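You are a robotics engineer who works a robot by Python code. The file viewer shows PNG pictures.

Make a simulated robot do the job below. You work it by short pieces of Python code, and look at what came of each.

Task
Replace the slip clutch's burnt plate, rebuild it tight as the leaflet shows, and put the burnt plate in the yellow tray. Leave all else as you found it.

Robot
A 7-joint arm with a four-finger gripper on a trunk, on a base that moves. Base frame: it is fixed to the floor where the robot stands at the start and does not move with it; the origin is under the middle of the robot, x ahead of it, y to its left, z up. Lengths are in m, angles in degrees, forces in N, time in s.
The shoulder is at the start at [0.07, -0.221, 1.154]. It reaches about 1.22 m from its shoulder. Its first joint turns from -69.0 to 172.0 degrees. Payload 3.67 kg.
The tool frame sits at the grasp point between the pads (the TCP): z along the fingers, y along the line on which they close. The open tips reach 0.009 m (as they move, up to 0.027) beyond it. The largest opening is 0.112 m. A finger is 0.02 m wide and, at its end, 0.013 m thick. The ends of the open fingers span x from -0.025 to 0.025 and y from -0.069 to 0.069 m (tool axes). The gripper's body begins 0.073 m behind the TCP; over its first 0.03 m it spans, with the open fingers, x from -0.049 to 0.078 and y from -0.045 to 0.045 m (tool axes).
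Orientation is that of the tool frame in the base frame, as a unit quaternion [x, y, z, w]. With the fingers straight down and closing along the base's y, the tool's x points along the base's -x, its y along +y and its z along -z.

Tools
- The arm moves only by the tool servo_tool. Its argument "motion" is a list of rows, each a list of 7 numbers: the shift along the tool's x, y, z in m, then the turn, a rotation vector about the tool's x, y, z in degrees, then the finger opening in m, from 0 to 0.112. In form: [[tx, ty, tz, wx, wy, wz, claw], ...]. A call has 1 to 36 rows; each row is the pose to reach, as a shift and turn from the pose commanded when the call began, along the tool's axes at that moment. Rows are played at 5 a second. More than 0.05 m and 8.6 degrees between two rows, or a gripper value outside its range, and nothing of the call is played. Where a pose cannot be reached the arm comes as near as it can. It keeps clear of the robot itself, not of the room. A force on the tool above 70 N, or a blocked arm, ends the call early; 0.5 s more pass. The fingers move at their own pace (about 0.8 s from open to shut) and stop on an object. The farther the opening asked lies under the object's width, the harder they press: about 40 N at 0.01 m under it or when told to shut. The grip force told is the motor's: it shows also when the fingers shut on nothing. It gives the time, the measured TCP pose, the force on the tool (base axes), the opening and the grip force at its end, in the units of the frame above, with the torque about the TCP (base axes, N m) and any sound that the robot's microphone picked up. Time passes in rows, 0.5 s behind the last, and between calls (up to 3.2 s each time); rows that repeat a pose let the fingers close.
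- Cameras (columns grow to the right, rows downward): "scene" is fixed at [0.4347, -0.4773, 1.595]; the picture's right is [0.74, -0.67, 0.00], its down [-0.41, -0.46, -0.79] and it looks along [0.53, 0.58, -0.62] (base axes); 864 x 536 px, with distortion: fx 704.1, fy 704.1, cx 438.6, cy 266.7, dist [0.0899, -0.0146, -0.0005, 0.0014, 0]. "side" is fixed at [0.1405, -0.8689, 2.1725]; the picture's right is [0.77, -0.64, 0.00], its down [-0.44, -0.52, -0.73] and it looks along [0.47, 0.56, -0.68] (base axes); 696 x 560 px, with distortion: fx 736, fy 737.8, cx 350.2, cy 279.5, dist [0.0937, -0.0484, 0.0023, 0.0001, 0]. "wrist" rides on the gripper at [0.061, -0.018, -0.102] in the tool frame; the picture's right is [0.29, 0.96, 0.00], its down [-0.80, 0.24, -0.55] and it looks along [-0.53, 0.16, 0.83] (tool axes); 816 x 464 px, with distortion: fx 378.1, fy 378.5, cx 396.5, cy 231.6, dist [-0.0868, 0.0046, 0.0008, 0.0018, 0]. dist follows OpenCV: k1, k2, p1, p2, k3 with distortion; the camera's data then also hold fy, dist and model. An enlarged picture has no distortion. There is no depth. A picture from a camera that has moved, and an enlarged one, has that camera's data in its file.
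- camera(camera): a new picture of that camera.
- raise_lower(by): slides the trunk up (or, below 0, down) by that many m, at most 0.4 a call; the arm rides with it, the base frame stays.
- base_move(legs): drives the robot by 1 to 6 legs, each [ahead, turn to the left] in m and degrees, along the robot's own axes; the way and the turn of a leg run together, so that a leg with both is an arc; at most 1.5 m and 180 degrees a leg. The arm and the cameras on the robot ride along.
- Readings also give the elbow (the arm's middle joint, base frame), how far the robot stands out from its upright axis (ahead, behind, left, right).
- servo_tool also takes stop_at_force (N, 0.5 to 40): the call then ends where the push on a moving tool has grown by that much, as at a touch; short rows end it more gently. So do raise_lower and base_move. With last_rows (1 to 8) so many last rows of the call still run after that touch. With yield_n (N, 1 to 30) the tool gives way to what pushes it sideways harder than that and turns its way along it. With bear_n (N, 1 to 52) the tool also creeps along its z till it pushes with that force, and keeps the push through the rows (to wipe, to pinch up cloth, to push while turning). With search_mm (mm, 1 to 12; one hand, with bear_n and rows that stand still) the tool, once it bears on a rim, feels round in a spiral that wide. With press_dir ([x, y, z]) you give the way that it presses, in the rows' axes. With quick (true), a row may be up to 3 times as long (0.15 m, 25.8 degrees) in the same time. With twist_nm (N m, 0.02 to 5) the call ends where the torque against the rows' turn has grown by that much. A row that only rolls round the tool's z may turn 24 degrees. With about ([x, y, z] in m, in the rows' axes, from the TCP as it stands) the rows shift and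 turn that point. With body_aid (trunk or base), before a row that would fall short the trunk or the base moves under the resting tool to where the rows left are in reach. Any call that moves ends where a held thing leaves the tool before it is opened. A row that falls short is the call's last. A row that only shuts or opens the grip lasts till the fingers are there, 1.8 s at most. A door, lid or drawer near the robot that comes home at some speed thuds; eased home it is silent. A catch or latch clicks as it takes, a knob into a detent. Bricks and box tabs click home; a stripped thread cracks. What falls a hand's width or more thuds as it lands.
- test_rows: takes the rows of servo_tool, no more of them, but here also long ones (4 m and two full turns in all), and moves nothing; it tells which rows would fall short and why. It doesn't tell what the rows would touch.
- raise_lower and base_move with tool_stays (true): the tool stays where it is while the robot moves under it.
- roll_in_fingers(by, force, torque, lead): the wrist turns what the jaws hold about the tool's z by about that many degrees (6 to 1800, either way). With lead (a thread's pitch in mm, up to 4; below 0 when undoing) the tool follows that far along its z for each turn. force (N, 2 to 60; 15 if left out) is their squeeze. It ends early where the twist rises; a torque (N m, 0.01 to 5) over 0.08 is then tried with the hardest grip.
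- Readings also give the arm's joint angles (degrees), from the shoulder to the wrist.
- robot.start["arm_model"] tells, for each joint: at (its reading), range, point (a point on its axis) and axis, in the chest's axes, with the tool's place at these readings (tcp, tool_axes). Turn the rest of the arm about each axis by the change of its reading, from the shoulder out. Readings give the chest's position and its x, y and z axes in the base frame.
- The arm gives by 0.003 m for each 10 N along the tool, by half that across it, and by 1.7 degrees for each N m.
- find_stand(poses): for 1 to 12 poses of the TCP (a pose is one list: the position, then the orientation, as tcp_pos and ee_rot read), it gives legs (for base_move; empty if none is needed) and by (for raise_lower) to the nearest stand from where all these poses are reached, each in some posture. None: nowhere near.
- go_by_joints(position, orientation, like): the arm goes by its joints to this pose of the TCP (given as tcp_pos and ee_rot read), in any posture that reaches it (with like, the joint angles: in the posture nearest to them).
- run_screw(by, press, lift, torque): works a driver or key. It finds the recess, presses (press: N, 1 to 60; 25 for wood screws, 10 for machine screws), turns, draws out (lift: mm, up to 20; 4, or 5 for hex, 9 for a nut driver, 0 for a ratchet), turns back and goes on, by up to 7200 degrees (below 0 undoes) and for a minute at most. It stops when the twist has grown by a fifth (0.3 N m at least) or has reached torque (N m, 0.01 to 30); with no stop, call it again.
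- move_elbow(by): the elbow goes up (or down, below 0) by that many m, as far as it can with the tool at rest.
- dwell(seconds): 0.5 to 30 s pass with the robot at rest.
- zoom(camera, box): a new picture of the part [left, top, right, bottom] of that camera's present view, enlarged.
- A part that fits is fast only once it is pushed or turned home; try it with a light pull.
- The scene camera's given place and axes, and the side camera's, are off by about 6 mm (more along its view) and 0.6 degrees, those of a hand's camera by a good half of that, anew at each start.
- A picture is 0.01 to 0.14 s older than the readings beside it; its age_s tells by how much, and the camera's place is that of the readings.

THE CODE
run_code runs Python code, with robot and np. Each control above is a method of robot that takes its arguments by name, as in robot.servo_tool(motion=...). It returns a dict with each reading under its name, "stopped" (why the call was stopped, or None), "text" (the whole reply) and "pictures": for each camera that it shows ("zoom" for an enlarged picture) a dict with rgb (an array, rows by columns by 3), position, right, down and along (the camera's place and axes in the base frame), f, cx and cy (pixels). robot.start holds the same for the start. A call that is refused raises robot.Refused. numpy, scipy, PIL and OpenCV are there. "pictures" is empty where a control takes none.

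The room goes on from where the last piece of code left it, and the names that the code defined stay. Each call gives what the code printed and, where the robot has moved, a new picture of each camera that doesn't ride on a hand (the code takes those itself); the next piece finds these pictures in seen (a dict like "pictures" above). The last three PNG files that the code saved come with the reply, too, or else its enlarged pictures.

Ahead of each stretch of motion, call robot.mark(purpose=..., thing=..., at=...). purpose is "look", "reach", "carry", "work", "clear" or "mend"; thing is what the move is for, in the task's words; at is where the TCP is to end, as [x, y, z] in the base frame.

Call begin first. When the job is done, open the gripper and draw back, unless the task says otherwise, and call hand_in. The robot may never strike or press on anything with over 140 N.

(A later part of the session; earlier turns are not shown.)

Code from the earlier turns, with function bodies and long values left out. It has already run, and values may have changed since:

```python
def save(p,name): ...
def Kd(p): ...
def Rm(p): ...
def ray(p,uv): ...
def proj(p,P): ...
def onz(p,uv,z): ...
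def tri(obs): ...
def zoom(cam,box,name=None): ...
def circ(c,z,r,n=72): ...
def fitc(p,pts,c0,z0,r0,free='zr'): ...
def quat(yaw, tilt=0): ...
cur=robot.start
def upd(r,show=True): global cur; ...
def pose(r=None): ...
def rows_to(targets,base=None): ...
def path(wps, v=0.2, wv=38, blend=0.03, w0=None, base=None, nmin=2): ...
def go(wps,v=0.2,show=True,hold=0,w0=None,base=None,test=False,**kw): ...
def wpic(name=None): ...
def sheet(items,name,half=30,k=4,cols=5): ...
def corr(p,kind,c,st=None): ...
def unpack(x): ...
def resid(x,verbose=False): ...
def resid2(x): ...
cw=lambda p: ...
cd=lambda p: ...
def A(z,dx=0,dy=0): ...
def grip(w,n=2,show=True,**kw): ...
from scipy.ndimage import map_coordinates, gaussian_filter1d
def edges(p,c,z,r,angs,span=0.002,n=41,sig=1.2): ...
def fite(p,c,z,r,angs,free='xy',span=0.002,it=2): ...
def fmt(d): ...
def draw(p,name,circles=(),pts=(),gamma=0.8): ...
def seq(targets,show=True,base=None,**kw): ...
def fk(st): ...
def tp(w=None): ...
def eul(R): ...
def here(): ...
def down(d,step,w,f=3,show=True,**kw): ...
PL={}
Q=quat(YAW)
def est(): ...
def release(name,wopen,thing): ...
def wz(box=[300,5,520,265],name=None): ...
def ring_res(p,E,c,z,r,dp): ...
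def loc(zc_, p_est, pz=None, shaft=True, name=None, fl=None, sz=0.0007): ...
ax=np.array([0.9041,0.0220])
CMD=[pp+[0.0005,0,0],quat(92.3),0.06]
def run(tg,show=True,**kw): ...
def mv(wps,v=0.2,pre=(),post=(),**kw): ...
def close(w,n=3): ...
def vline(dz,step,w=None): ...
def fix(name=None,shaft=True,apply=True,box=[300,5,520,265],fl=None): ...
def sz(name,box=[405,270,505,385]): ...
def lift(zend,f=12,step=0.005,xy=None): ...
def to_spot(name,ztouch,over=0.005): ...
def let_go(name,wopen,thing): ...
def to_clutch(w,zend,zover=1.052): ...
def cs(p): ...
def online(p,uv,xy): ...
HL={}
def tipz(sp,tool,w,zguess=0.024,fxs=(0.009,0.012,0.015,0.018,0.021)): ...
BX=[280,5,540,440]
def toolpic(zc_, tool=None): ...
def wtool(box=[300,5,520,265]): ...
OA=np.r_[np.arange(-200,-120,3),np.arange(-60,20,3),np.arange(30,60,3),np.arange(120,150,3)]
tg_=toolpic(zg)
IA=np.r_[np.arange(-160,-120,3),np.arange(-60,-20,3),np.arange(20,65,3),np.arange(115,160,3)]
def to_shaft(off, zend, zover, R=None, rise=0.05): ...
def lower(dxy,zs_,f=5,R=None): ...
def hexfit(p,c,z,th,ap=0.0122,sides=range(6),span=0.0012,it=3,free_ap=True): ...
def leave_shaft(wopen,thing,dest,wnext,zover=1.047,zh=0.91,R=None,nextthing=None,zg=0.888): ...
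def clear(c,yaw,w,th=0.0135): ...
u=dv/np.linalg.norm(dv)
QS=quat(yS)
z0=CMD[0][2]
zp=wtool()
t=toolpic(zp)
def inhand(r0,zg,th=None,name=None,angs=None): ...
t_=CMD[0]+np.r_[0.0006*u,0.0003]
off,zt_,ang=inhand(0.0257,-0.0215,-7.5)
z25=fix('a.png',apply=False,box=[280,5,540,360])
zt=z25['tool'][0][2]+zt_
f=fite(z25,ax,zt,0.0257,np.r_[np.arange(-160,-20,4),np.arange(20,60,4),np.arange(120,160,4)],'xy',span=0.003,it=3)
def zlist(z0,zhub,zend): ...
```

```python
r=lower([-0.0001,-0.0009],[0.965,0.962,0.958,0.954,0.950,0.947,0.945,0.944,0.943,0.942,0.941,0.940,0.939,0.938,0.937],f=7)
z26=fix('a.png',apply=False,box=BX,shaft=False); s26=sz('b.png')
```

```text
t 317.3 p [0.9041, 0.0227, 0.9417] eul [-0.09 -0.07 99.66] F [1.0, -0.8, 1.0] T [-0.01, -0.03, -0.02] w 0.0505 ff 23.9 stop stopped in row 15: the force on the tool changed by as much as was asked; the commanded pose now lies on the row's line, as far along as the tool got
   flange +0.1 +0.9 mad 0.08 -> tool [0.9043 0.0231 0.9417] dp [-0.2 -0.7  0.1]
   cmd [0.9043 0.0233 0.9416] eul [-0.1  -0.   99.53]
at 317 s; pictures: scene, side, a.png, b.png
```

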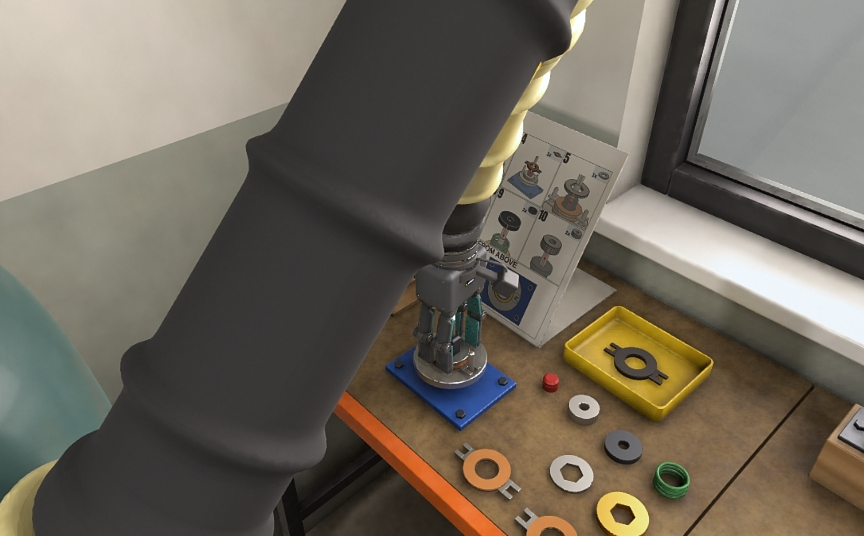

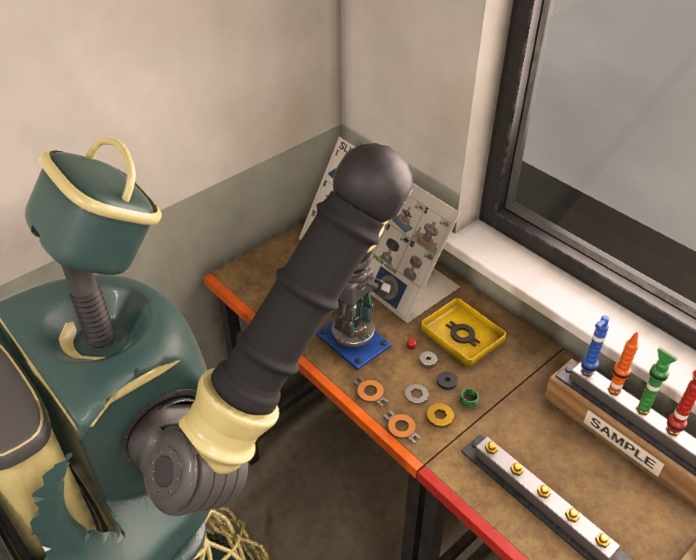

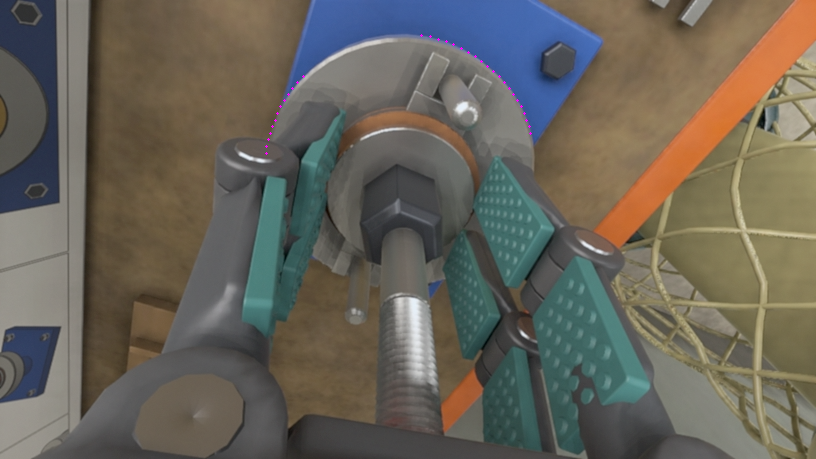

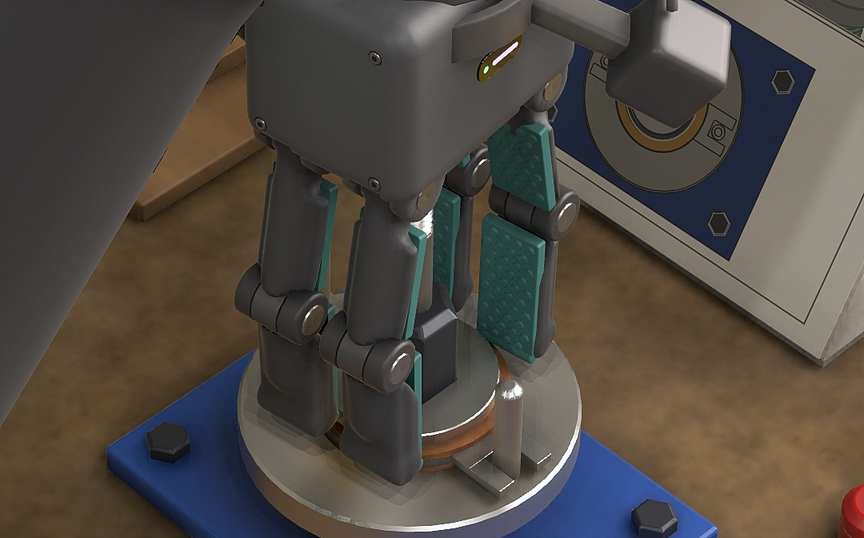

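```python
def look_part(r0,ztop,angs=None,th=None,name='a.png',c=(0,0)):
    zp=wtool(); t=toolpic(zp); here(); angs=np.r_[np.arange(-170,-20,4),np.arange(20,190,4)] if angs is None else angs
    zrel=ztop-(zp['tool'][0][2]+cur['tcp_pos'][2]+CMD[0][2])/3
    f=fite(t,c,zrel,r0,angs,'xy',span=0.003,it=2); f=fite(t,[f['x'],f['y']],zrel,r0,angs,'xyz',span=0.001,it=2); print('   zrel %.4f'%zrel,fmt(f)); Es=[f['E']]
    if th is not None: Es.append(hexfit(t,[f['x'],f['y']],f['z'],th)[3])
    draw(t,name,[],Es); f['zrel']=zrel; f['R']=zp['tool'][1]; f['pic']=t
    return f
r=leave_shaft(0.063,'lower steel plate',PL['f2'][0][:2],0.068,nextthing='middle friction plate',zh=0.912)
f=look_part(0.0288,0.8686,OA)
```

```text
t 321.6 p [0.833, -0.1209, 0.9102] eul [-0.24 -0.08 91.78] F [-0.4, 0.0, 0.2] T [0.0, 0.01, 0.02] w 0.0671 ff 0.1 stop None
  tool [ 0.8326 -0.1203  0.9107] [-0.26 -0.08 91.75]
   zrel -0.0424 x=0.0006 y=0.0024 z=-0.0434 r=0.0288 mad=0.04mm n=74
at 322 s; pictures: scene, side, a.png
```

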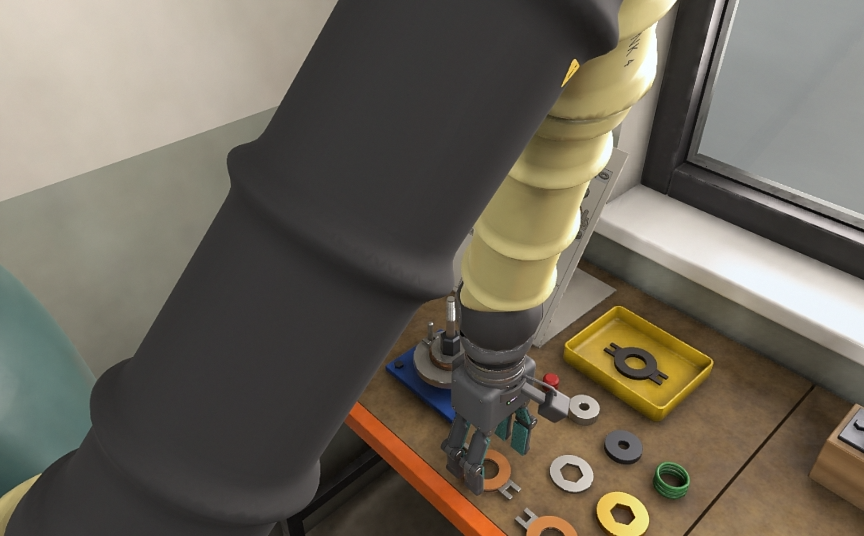

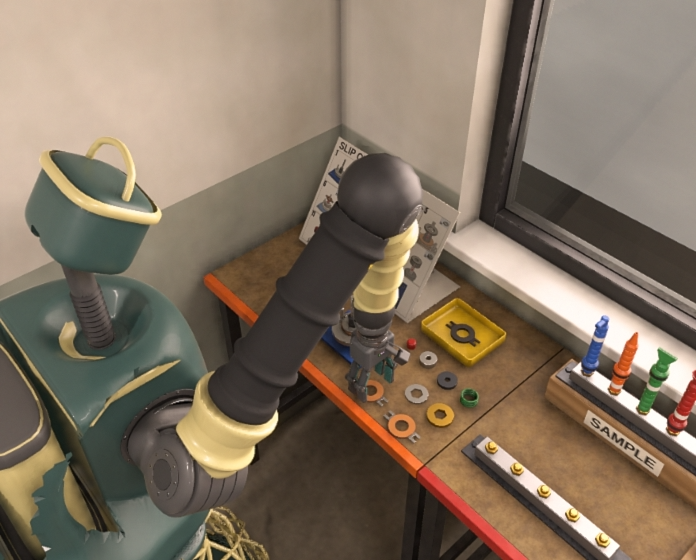

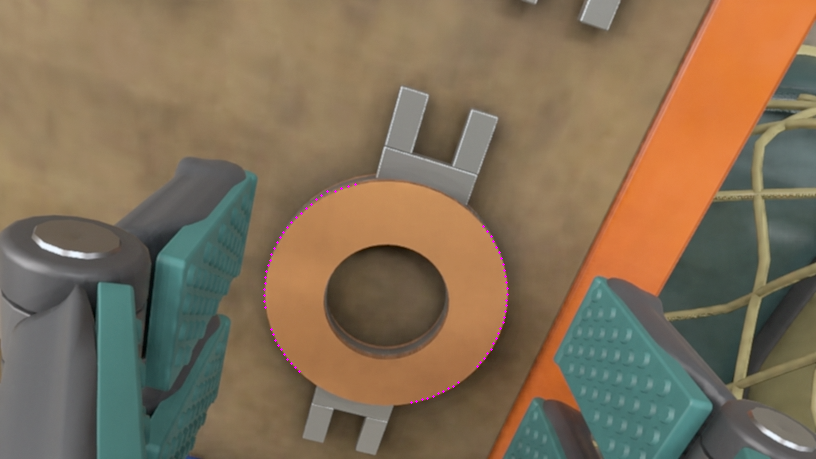

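```python
def earang(p,c,ztop,th0=0):
    img=p['rgb'].astype(float); a=np.radians(th0); ex=np.array([np.cos(a),np.sin(a)]); ey=np.array([-ex[1],ex[0]]); m=[]
    for yy in np.linspace(-0.0445,-0.037,6):
        xs=[]
        for x0 in (-0.0104,0.0104):
            xx=x0+np.linspace(-0.0022,0.0022,45); X=np.c_[np.array(c)+xx[:,None]*ex+yy*ey,np.full(45,ztop-0.002)]; uv=proj(p,X)
            v=np.array([map_coordinates(img[...,j],[uv[:,1],uv[:,0]],order=1) for j in range(3)])
            g=np.linalg.norm(gaussian_filter1d(v,1.5,axis=1,order=1),axis=0); xs.append(xx[np.argmax(g[2:-2])+2])
        m.append(np.degrees(np.mean(xs)/-yy))
    print('   ear angle %.2f'%(th0+np.median(m)),np.round(m,1)); return th0+np.median(m)
earang(toolpic(HL['f2']),[-0.0005,0.0002],-0.0191); earang(toolpic(HL['f3']),[-0.0006,0.0006],-0.018); earang(tg_,[-0.0006,-0.0008],-0.0199)
ea=earang(f['pic'],[f['x'],f['y']],f['z'])
def pick(f,zwant,wopen,wclose,gain=0.75,R=None):
    R=R or Q; d=(f['R']*quat(90).inv()).apply([f['x']+0.0005,f['y'],0])[:2]*gain
    t=CMD[0]+np.r_[d,(f['z']+f['zrel'])/2-zwant]
    return mv([(t,R,wopen)],v=0.05,post=[(t,R,wclose)]*3)
pick(f,-0.0198,0.066,0.048)
assert 0.0545<cur['grip_width']<0.058
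off,zt_,_=inhand(0.0288,-0.02,angs=IA,name='c.png')
robot.mark(purpose='carry',thing='middle friction plate',at=A(0.946))
r=to_shaft(off,0.981,1.052)
z27=fix('a.png',apply=False,box=[280,5,540,360]); s27=sz('b.png')
zt=z27['tool'][0][2]+zt_
f=fite(z27,ax,zt,0.0288,IA,'xy',span=0.003,it=3); print('plate',fmt(f)); earang(z27,[f['x'],f['y']],zt,1.9)
```

```text
ear angle -0.06 [ 0.4  0.3 -0.3 -1.  -1.3  0.2]
   ear angle -0.08 [ 0.   0.  -0.7 -1.3 -0.1 -0.1]
   ear angle -0.20 [-0.2 -0.2 -0.2 -0.2 -0.2 -0.1]
   ear angle 0.23 [0.3 0.3 0.2 0.2 0.2 0.2]
t 323.5 p [0.8358, -0.1198, 0.8884] eul [-0.08  0.08 91.78] F [-0.6, 0.0, 1.1] T [0.07, 0.0, -0.04] w 0.0566 ff 24.0 stop None
   mean force: [-0.13, -0.08, 1.12]
   in hand x=-0.0007 y=-0.0005 z=-0.0215 r=0.0288 mad=0.04mm n=58
t 327.1 p [0.9062, 0.0226, 0.9771] eul [-0.08  0.08 91.78] F [0.1, 0.2, -0.8] T [-0.03, 0.0, 0.01] w 0.0566 ff 23.8 stop None
   flange -0.1 +0.2 mad 0.08 | shaft -0.5 +0.5 mad 0.10 -> tool [0.9059 0.0225 0.979 ] dp [ 0.3 -0.1 -0.4]
   cmd [0.9047 0.0226 0.981 ] eul [-0.12 -0.03 91.8 ]
plate x=0.9056 y=0.0217 z=0.9574 r=0.0288 mad=0.16mm n=58
   ear angle 1.93 [ 0.1  0.1  0.   1.4  0.  -0.1]
at 327 s; pictures: scene, side, c.png, a.png, b.png
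```

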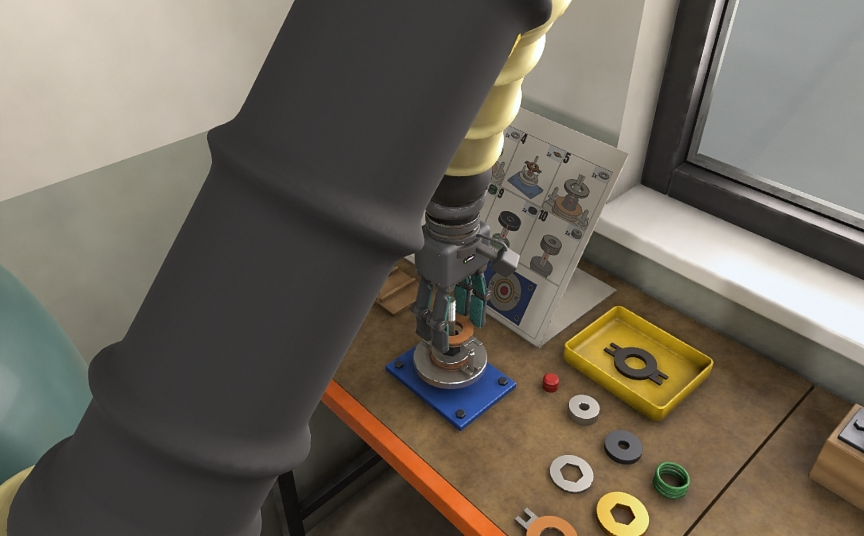

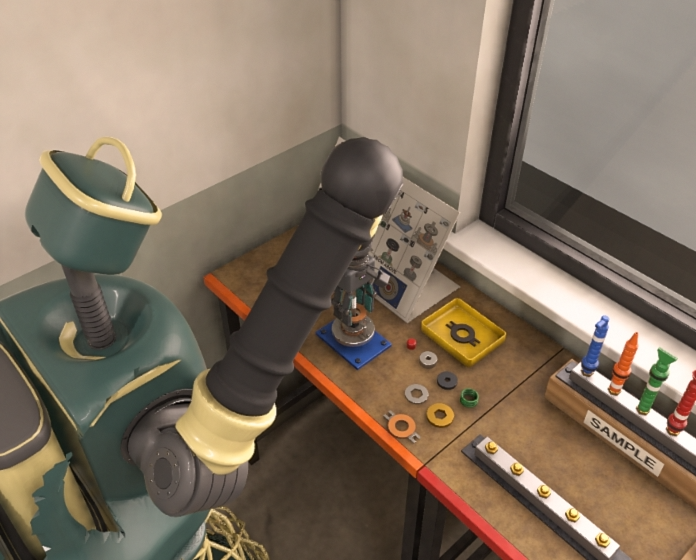

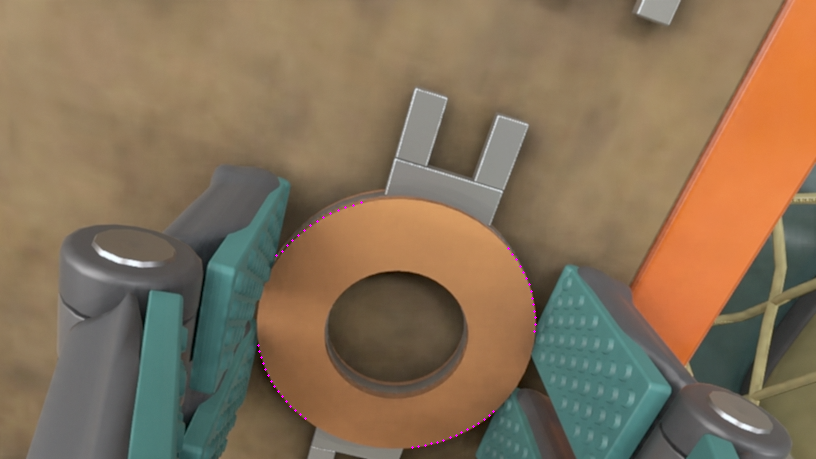

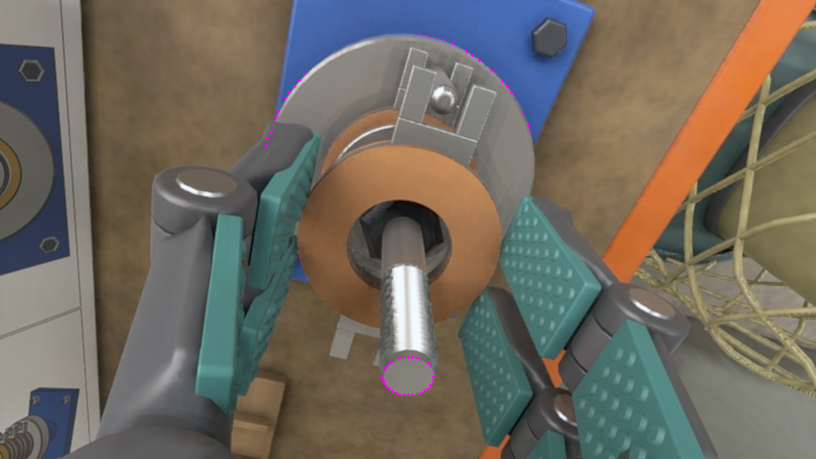

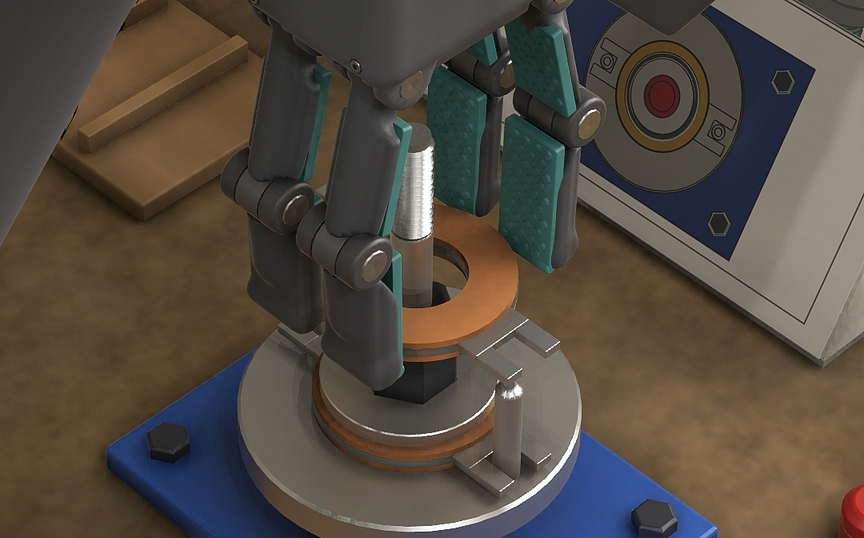

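```python
CMD[0][2]=0.979
r=lower([-0.0011,0.0],zlist(0.979,0.974,0.9474),f=6)
z28=fix('a.png',apply=False,box=BX,shaft=False); s28=sz('b.png')
```

```text
t 331.5 p [0.9033, 0.0231, 0.9477] eul [-0.08 -0.08 91.78] F [-0.2, 0.9, -0.1] T [0.03, 0.01, 0.01] w 0.0566 ff 24.2 stop stopped in row 18: the force on the tool changed by as much as was asked; the commanded pose now lies on the row's line, as far along as the tool got
   flange -0.9 +1.1 mad 0.11 -> tool [0.9044 0.0222 0.9477] dp [ 0.8 -0.9  0.1]
   cmd [0.9034 0.0231 0.9476] eul [-0.21 -0.11 91.68]
at 331 s; pictures: scene, side, a.png, b.png
```

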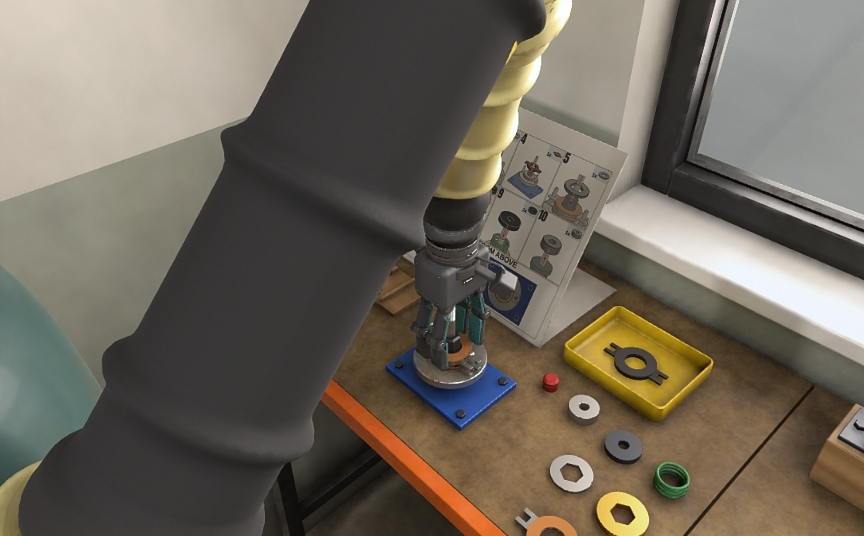

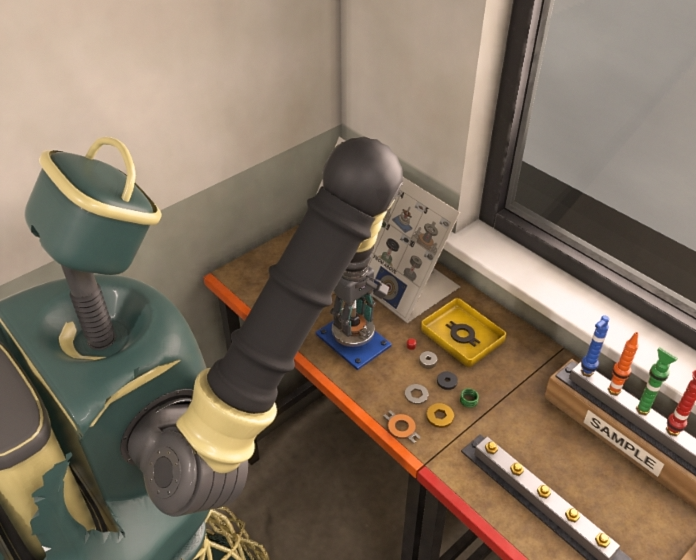

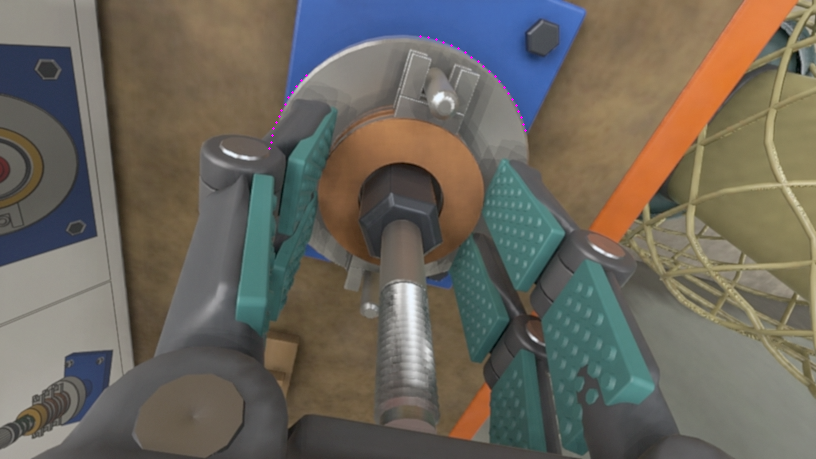

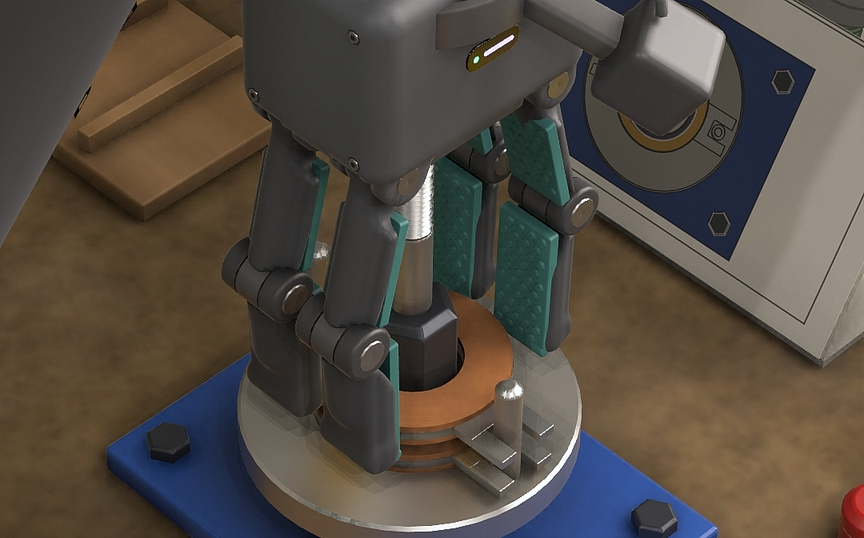

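```python
CMD[0]=np.array([0.9042,0.0224,0.9477])
r=leave_shaft(0.067,'middle friction plate',PL['s2'][0][:2],0.064,nextthing='upper steel plate',zh=0.912)
f=look_part(0.0257,0.8665,th=0)
```

```text
t 335.9 p [0.9057, -0.1919, 0.9133] eul [-0.08  0.08 91.78] F [-0.2, -0.3, -0.7] T [-0.01, 0.0, -0.01] w 0.0645 ff 0.1 stop None
  tool [ 0.9053 -0.1911  0.9128] [-0.13  0.09 91.71]
   zrel -0.0462 x=0.0013 y=0.0015 z=-0.0469 r=0.0257 mad=0.04mm n=81
   hex c [0.0012 0.0017] angle -0.04 apothem 0.0123 mad 0.03
at 336 s; pictures: scene, side, a.png
```

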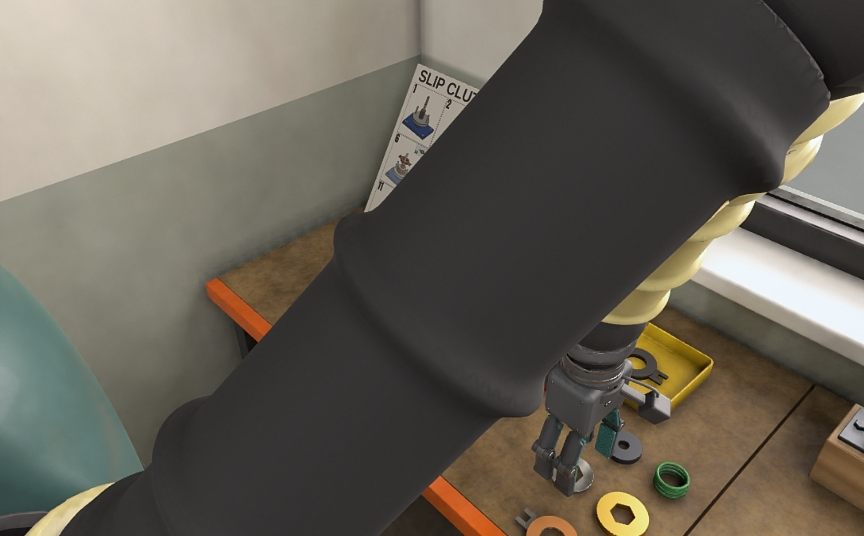

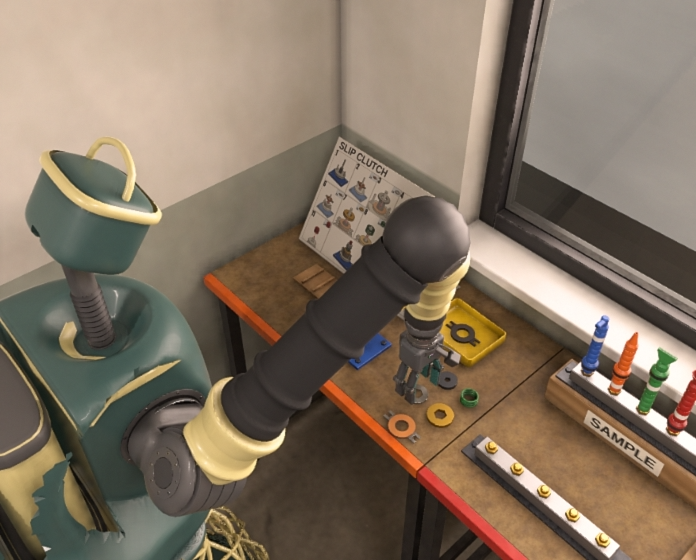

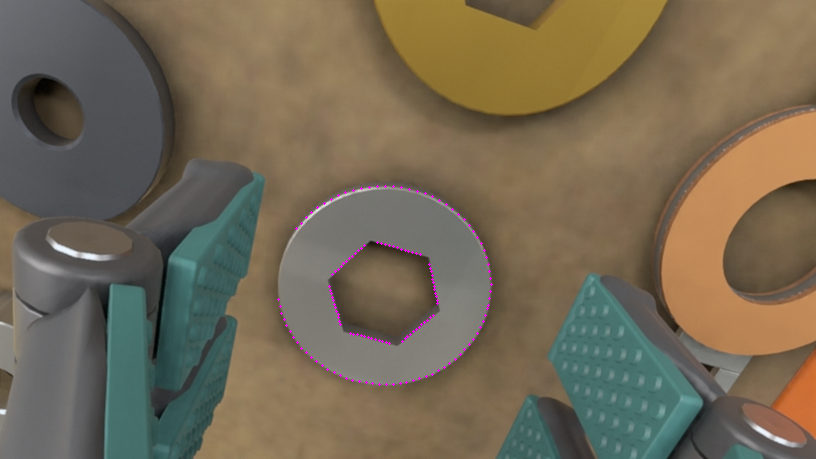

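```python
pick(f,-0.0215,0.061,0.043)
assert 0.049<cur['grip_width']<0.0525
off,zt_,ang=inhand(0.0257,-0.0215,0,name='c.png')
assert zt_>-0.0236
robot.mark(purpose='carry',thing='upper steel plate',at=A(0.953))
r=to_shaft(off,0.981,1.051)
z29=fix('a.png',apply=False,box=[280,5,540,360]); s29=sz('b.png')
zt=z29['tool'][0][2]+zt_
f=fite(z29,ax,zt,0.0257,np.r_[np.arange(-160,-20,4),np.arange(20,60,4),np.arange(120,160,4)],'xy',span=0.003,it=3); print('plate',fmt(f))
hx=hexfit(z29,[f['x'],f['y']],zt,2,sides=[0,2,3,4,5])
```

```text
t 338.0 p [0.9074, -0.1906, 0.8866] eul [ 0.    0.   91.78] F [-0.2, 0.8, 4.9] T [-0.05, 0.0, 0.03] w 0.0506 ff 24.2 stop None
   mean force: [-0.64, 0.27, 4.05]
   in hand x=-0.0004 y=0.0000 z=-0.0205 r=0.0257 mad=0.04mm n=70
   hex c [-0.0005  0.0003] angle -0.25 apothem 0.0123 mad 0.04
t 341.7 p [0.9044, 0.0209, 0.9784] eul [ 0.    0.   91.78] F [-0.5, -0.1, -0.1] T [0.02, 0.0, -0.04] w 0.0506 ff 23.9 stop None
   flange +0.1 +0.2 mad 0.12 | shaft -0.8 +1.1 mad 0.17 -> tool [0.9056 0.0205 0.9796] dp [ 0.4 -0.1 -1.2]
   cmd [0.9045 0.022  0.981 ] eul [-0.08 -0.08 91.72]
plate x=0.9049 y=0.0211 z=0.9591 r=0.0257 mad=0.14mm n=55
   hex c [0.9051 0.0208] angle 1.67 apothem 0.0122 mad 0.04
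at 342 s; pictures: scene, side, c.png, a.png, b.png
```

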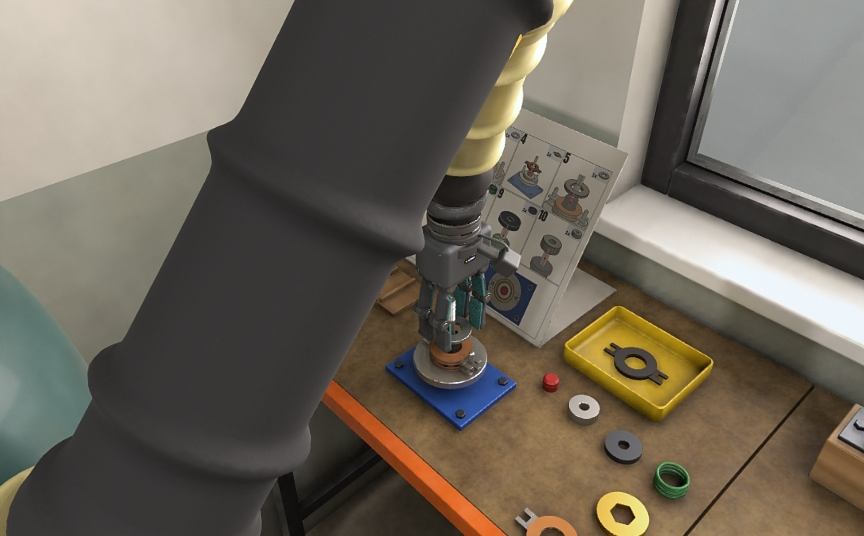

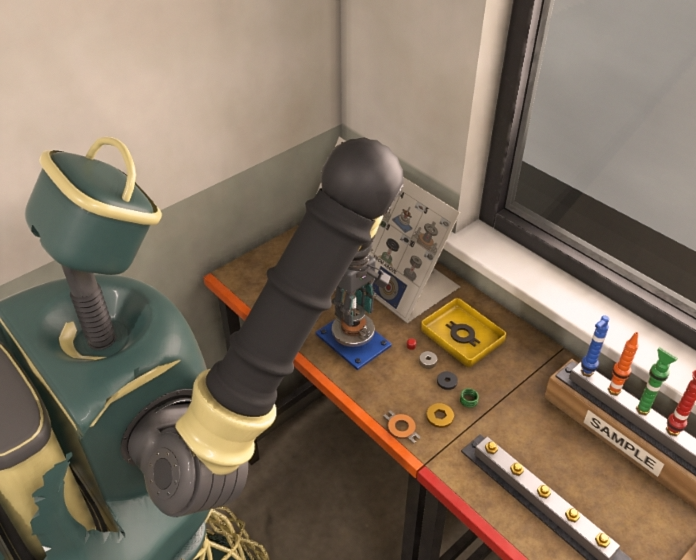

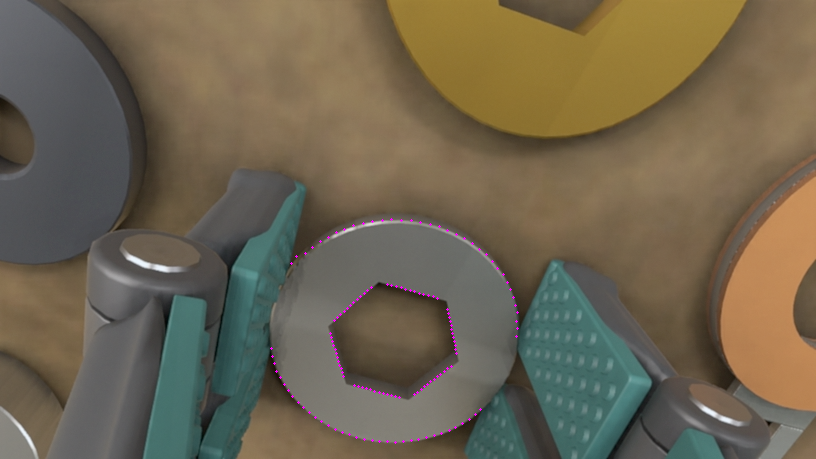

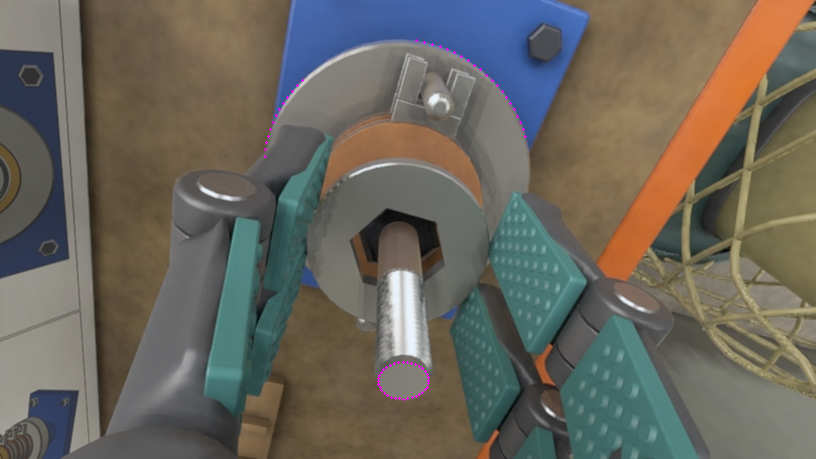

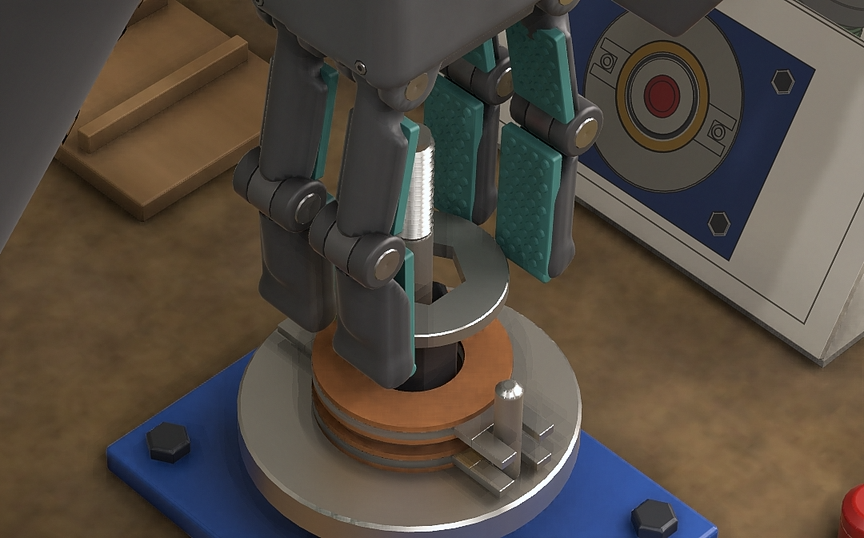

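```python
CMD[0][2]=0.9794
r=lower([-0.0006,0.0004],zlist(0.9794,0.9715,0.9516),f=7)
z30=fix('a.png',apply=False,box=BX,shaft=False); s30=sz('b.png')
```

```text
t 345.7 p [0.9032, 0.0206, 0.9521] eul [-0.08 -0.08 91.78] F [-0.4, -0.1, 1.2] T [-0.02, 0.04, 0.02] w 0.0506 ff 24.4 stop stopped in row 17: the force on the tool changed by as much as was asked; the commanded pose now lies on the row's line, as far along as the tool got
   flange -0.2 -0.3 mad 0.07 -> tool [0.9043 0.0216 0.952 ] dp [0.1 0.5 0.3]
   cmd [0.9037 0.0208 0.9519] eul [-0.1  -0.02 91.73]
at 346 s; pictures: scene, side, a.png, b.png
```

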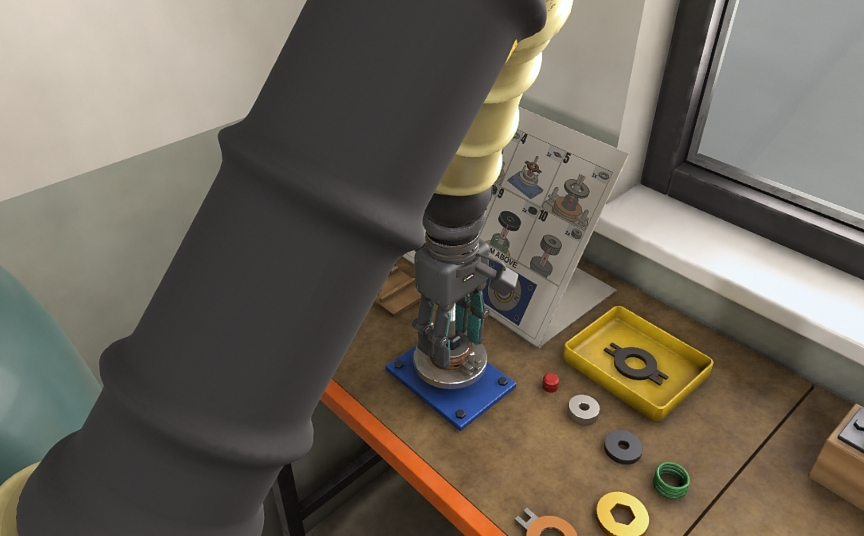

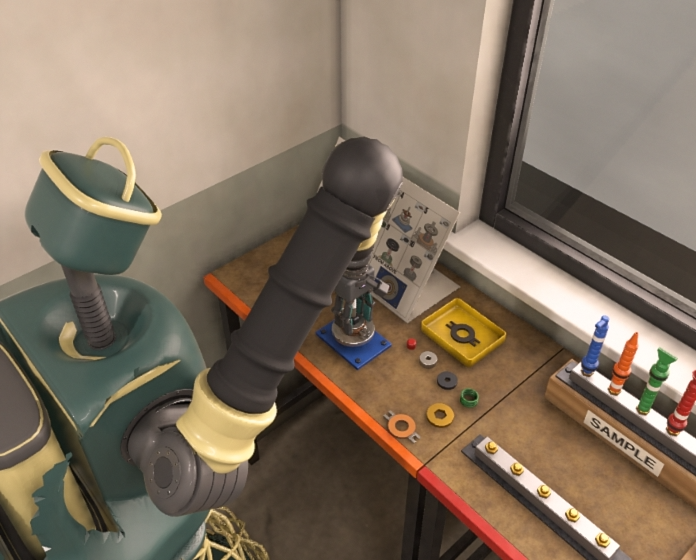

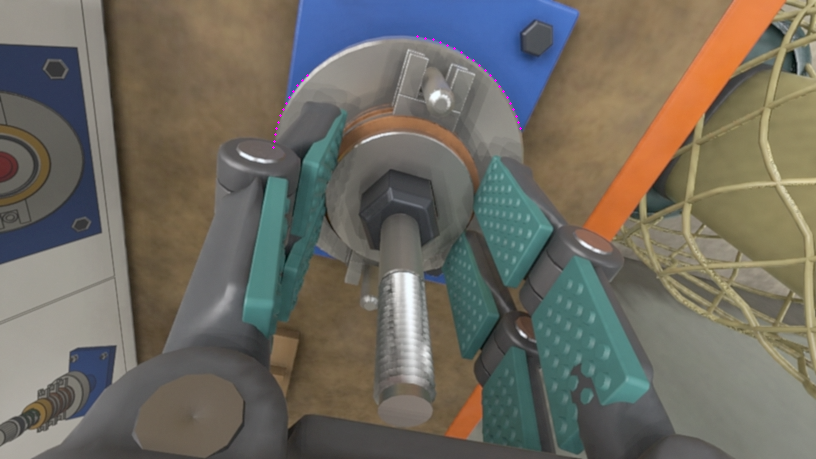

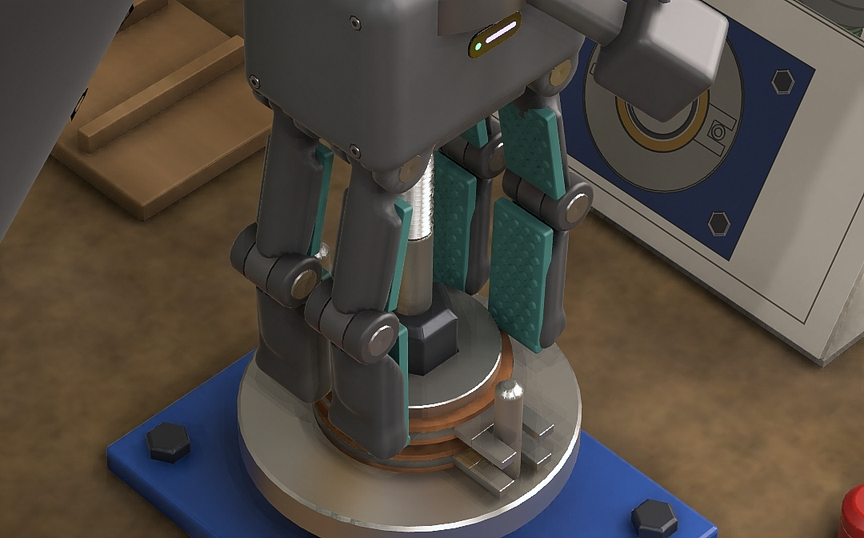

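```python
CMD[0]=np.array([0.9043,0.0216,0.952])
r=leave_shaft(0.063,'upper steel plate',PL['f3'][0][:2]+[0.001,0.001],0.068,nextthing='top friction plate',zh=0.912)
f=look_part(0.0288,0.8686,OA); ea=earang(f['pic'],[f['x'],f['y']],f['z'])
```

```text
t 350.4 p [0.8247, -0.2308, 0.9119] eul [-0.16 -0.16 91.78] F [0.3, 0.5, 0.0] T [-0.01, 0.0, 0.01] w 0.0679 ff 0.1 stop None
  tool [ 0.8246 -0.2298  0.9126] [-0.19 -0.1  91.75]
   zrel -0.0436 x=-0.0008 y=-0.0017 z=-0.0451 r=0.0288 mad=0.03mm n=74
   ear angle 0.20 [0.2 0.2 0.1 0.2 0.2 0.2]
at 350 s; pictures: scene, side, a.png
```

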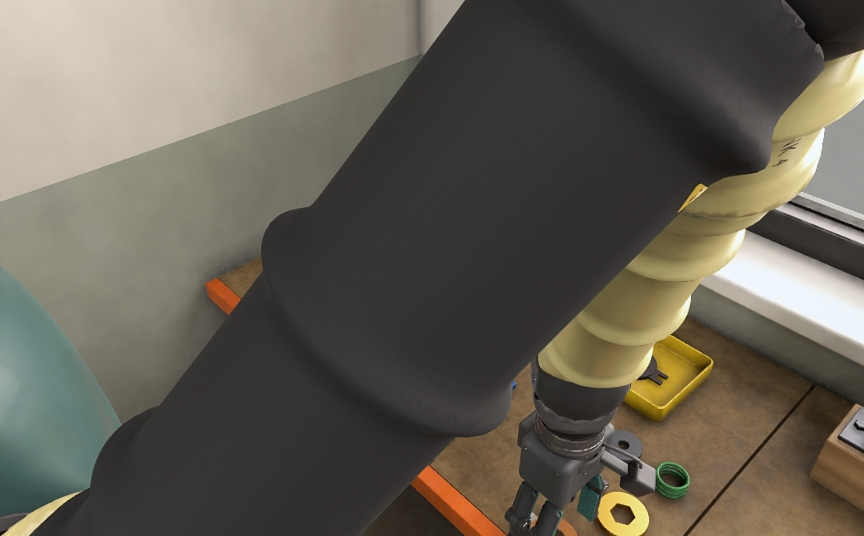

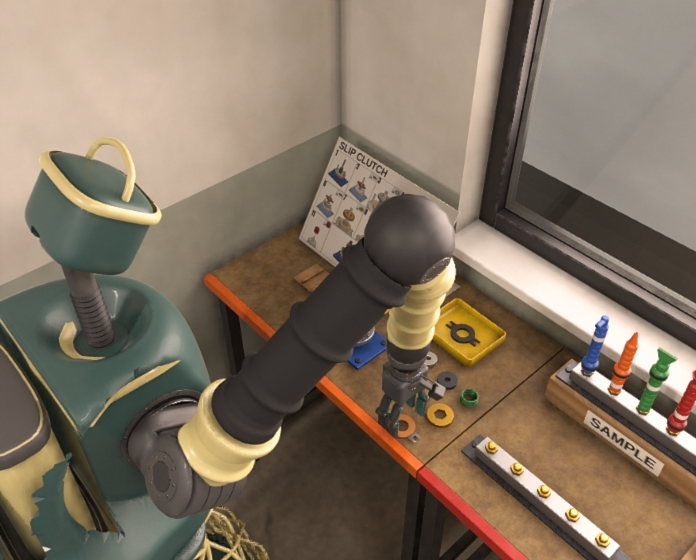

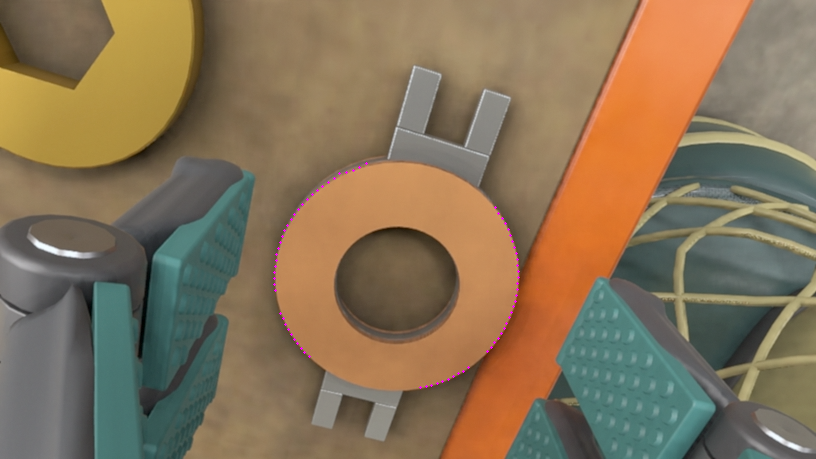

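```python
pick(f,-0.0202,0.066,0.048)
assert 0.0545<cur['grip_width']<0.058
off,zt_,_=inhand(0.0288,-0.02,angs=IA,name='c.png')
assert zt_>-0.023
robot.mark(purpose='carry',thing='top friction plate',at=A(0.958))
r=to_shaft(off,0.982,1.052)
z31=fix('a.png',apply=False,box=[280,5,540,360]); s31=sz('b.png')
zt=z31['tool'][0][2]+zt_
f=fite(z31,ax,zt,0.0288,IA,'xy',span=0.003,it=3); print('plate',fmt(f)); earang(z31,[f['x'],f['y']],zt,1.9)
```

```text
t 352.4 p [0.8234, -0.2323, 0.8861] eul [-0.08 -0.24 91.78] F [-0.2, 0.7, 1.6] T [-0.01, 0.02, 0.02] w 0.0558 ff 24.3 stop None
   mean force: [-0.25, 0.13, 0.87]
   in hand x=-0.0007 y=0.0003 z=-0.0191 r=0.0288 mad=0.04mm n=55
t 356.4 p [0.904, 0.0219, 0.9808] eul [-0.16  0.16 91.78] F [-0.1, 0.6, -1.5] T [0.01, 0.01, 0.0] w 0.0558 ff 23.6 stop None
   flange +0.2 +0.1 mad 0.08 | shaft -0.1 -0.5 mad 0.04 -> tool [0.9044 0.0224 0.9821] dp [0.1 0.3 0.2]
   cmd [0.9048 0.0217 0.982 ] eul [-0.17  0.11 91.76]
plate x=0.9039 y=0.0224 z=0.9630 r=0.0288 mad=0.12mm n=58
   ear angle 1.90 [ 0.   0.   0.1  0.  -0.1  0. ]
at 356 s; pictures: scene, side, c.png, a.png, b.png
```

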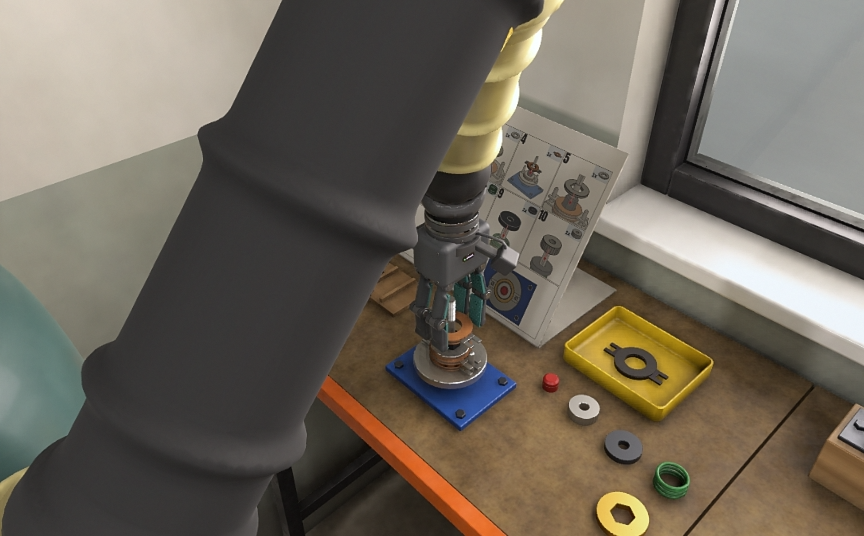

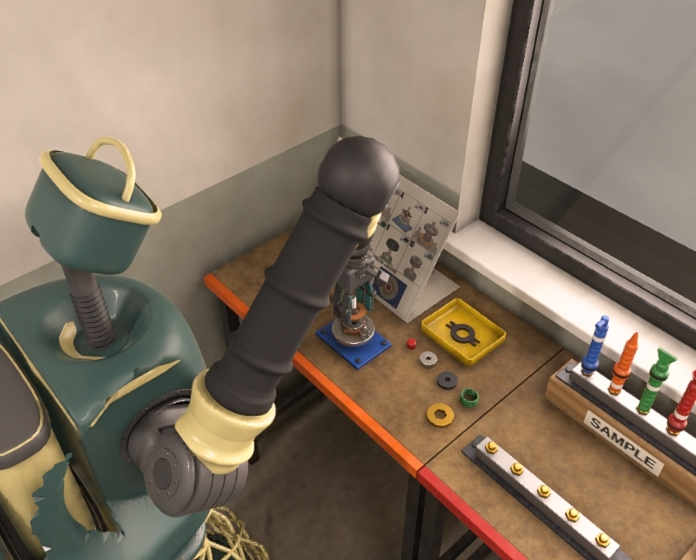

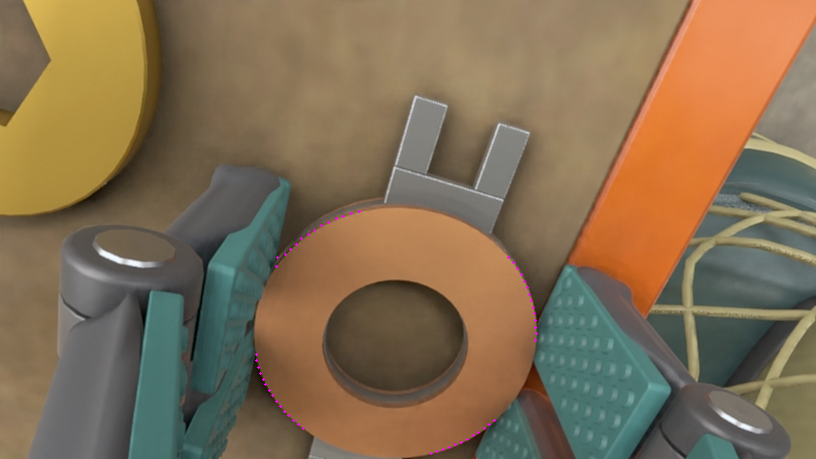

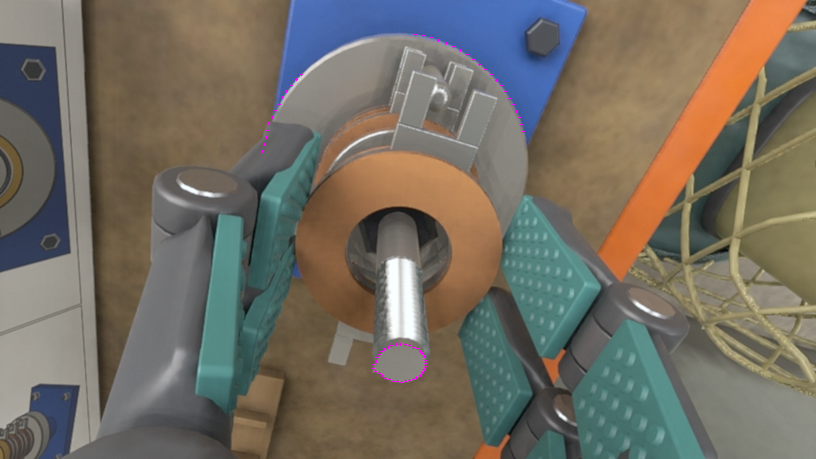

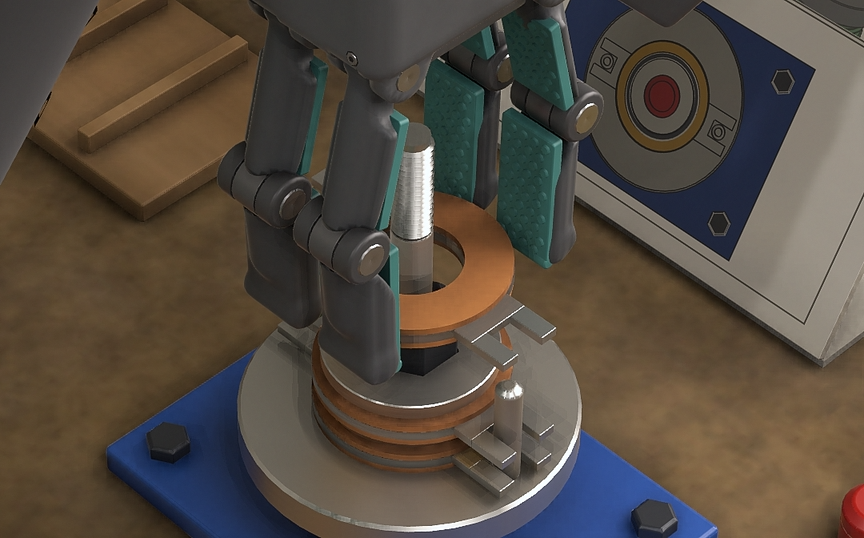

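```python
CMD[0][2]=0.9817
r=lower([0.0,-0.0002],zlist(0.9817,0.972,0.9568),f=6)
z32=fix('a.png',apply=False,box=BX,shaft=True); s32=sz('b.png')
```

```text
t 360.0 p [0.9053, 0.0218, 0.9546] eul [-0.24  0.08 91.78] F [-2.1, 0.2, 0.4] T [0.02, 0.04, 0.0] w 0.0558 ff 24.1 stop stopped in row 16: the force on the tool changed by as much as was asked; the commanded pose now lies on the row's line, as far along as the tool got
   flange -1.2 -0.2 mad 0.08 | shaft -1.5 -0.1 mad 0.09 -> tool [0.9048 0.0218 0.9567] dp [ 1.3  0.5 -0.3]
   cmd [0.9044 0.0215 0.9558] eul [-0.05  0.06 91.77]
at 360 s; pictures: scene, side, a.png, b.png
```

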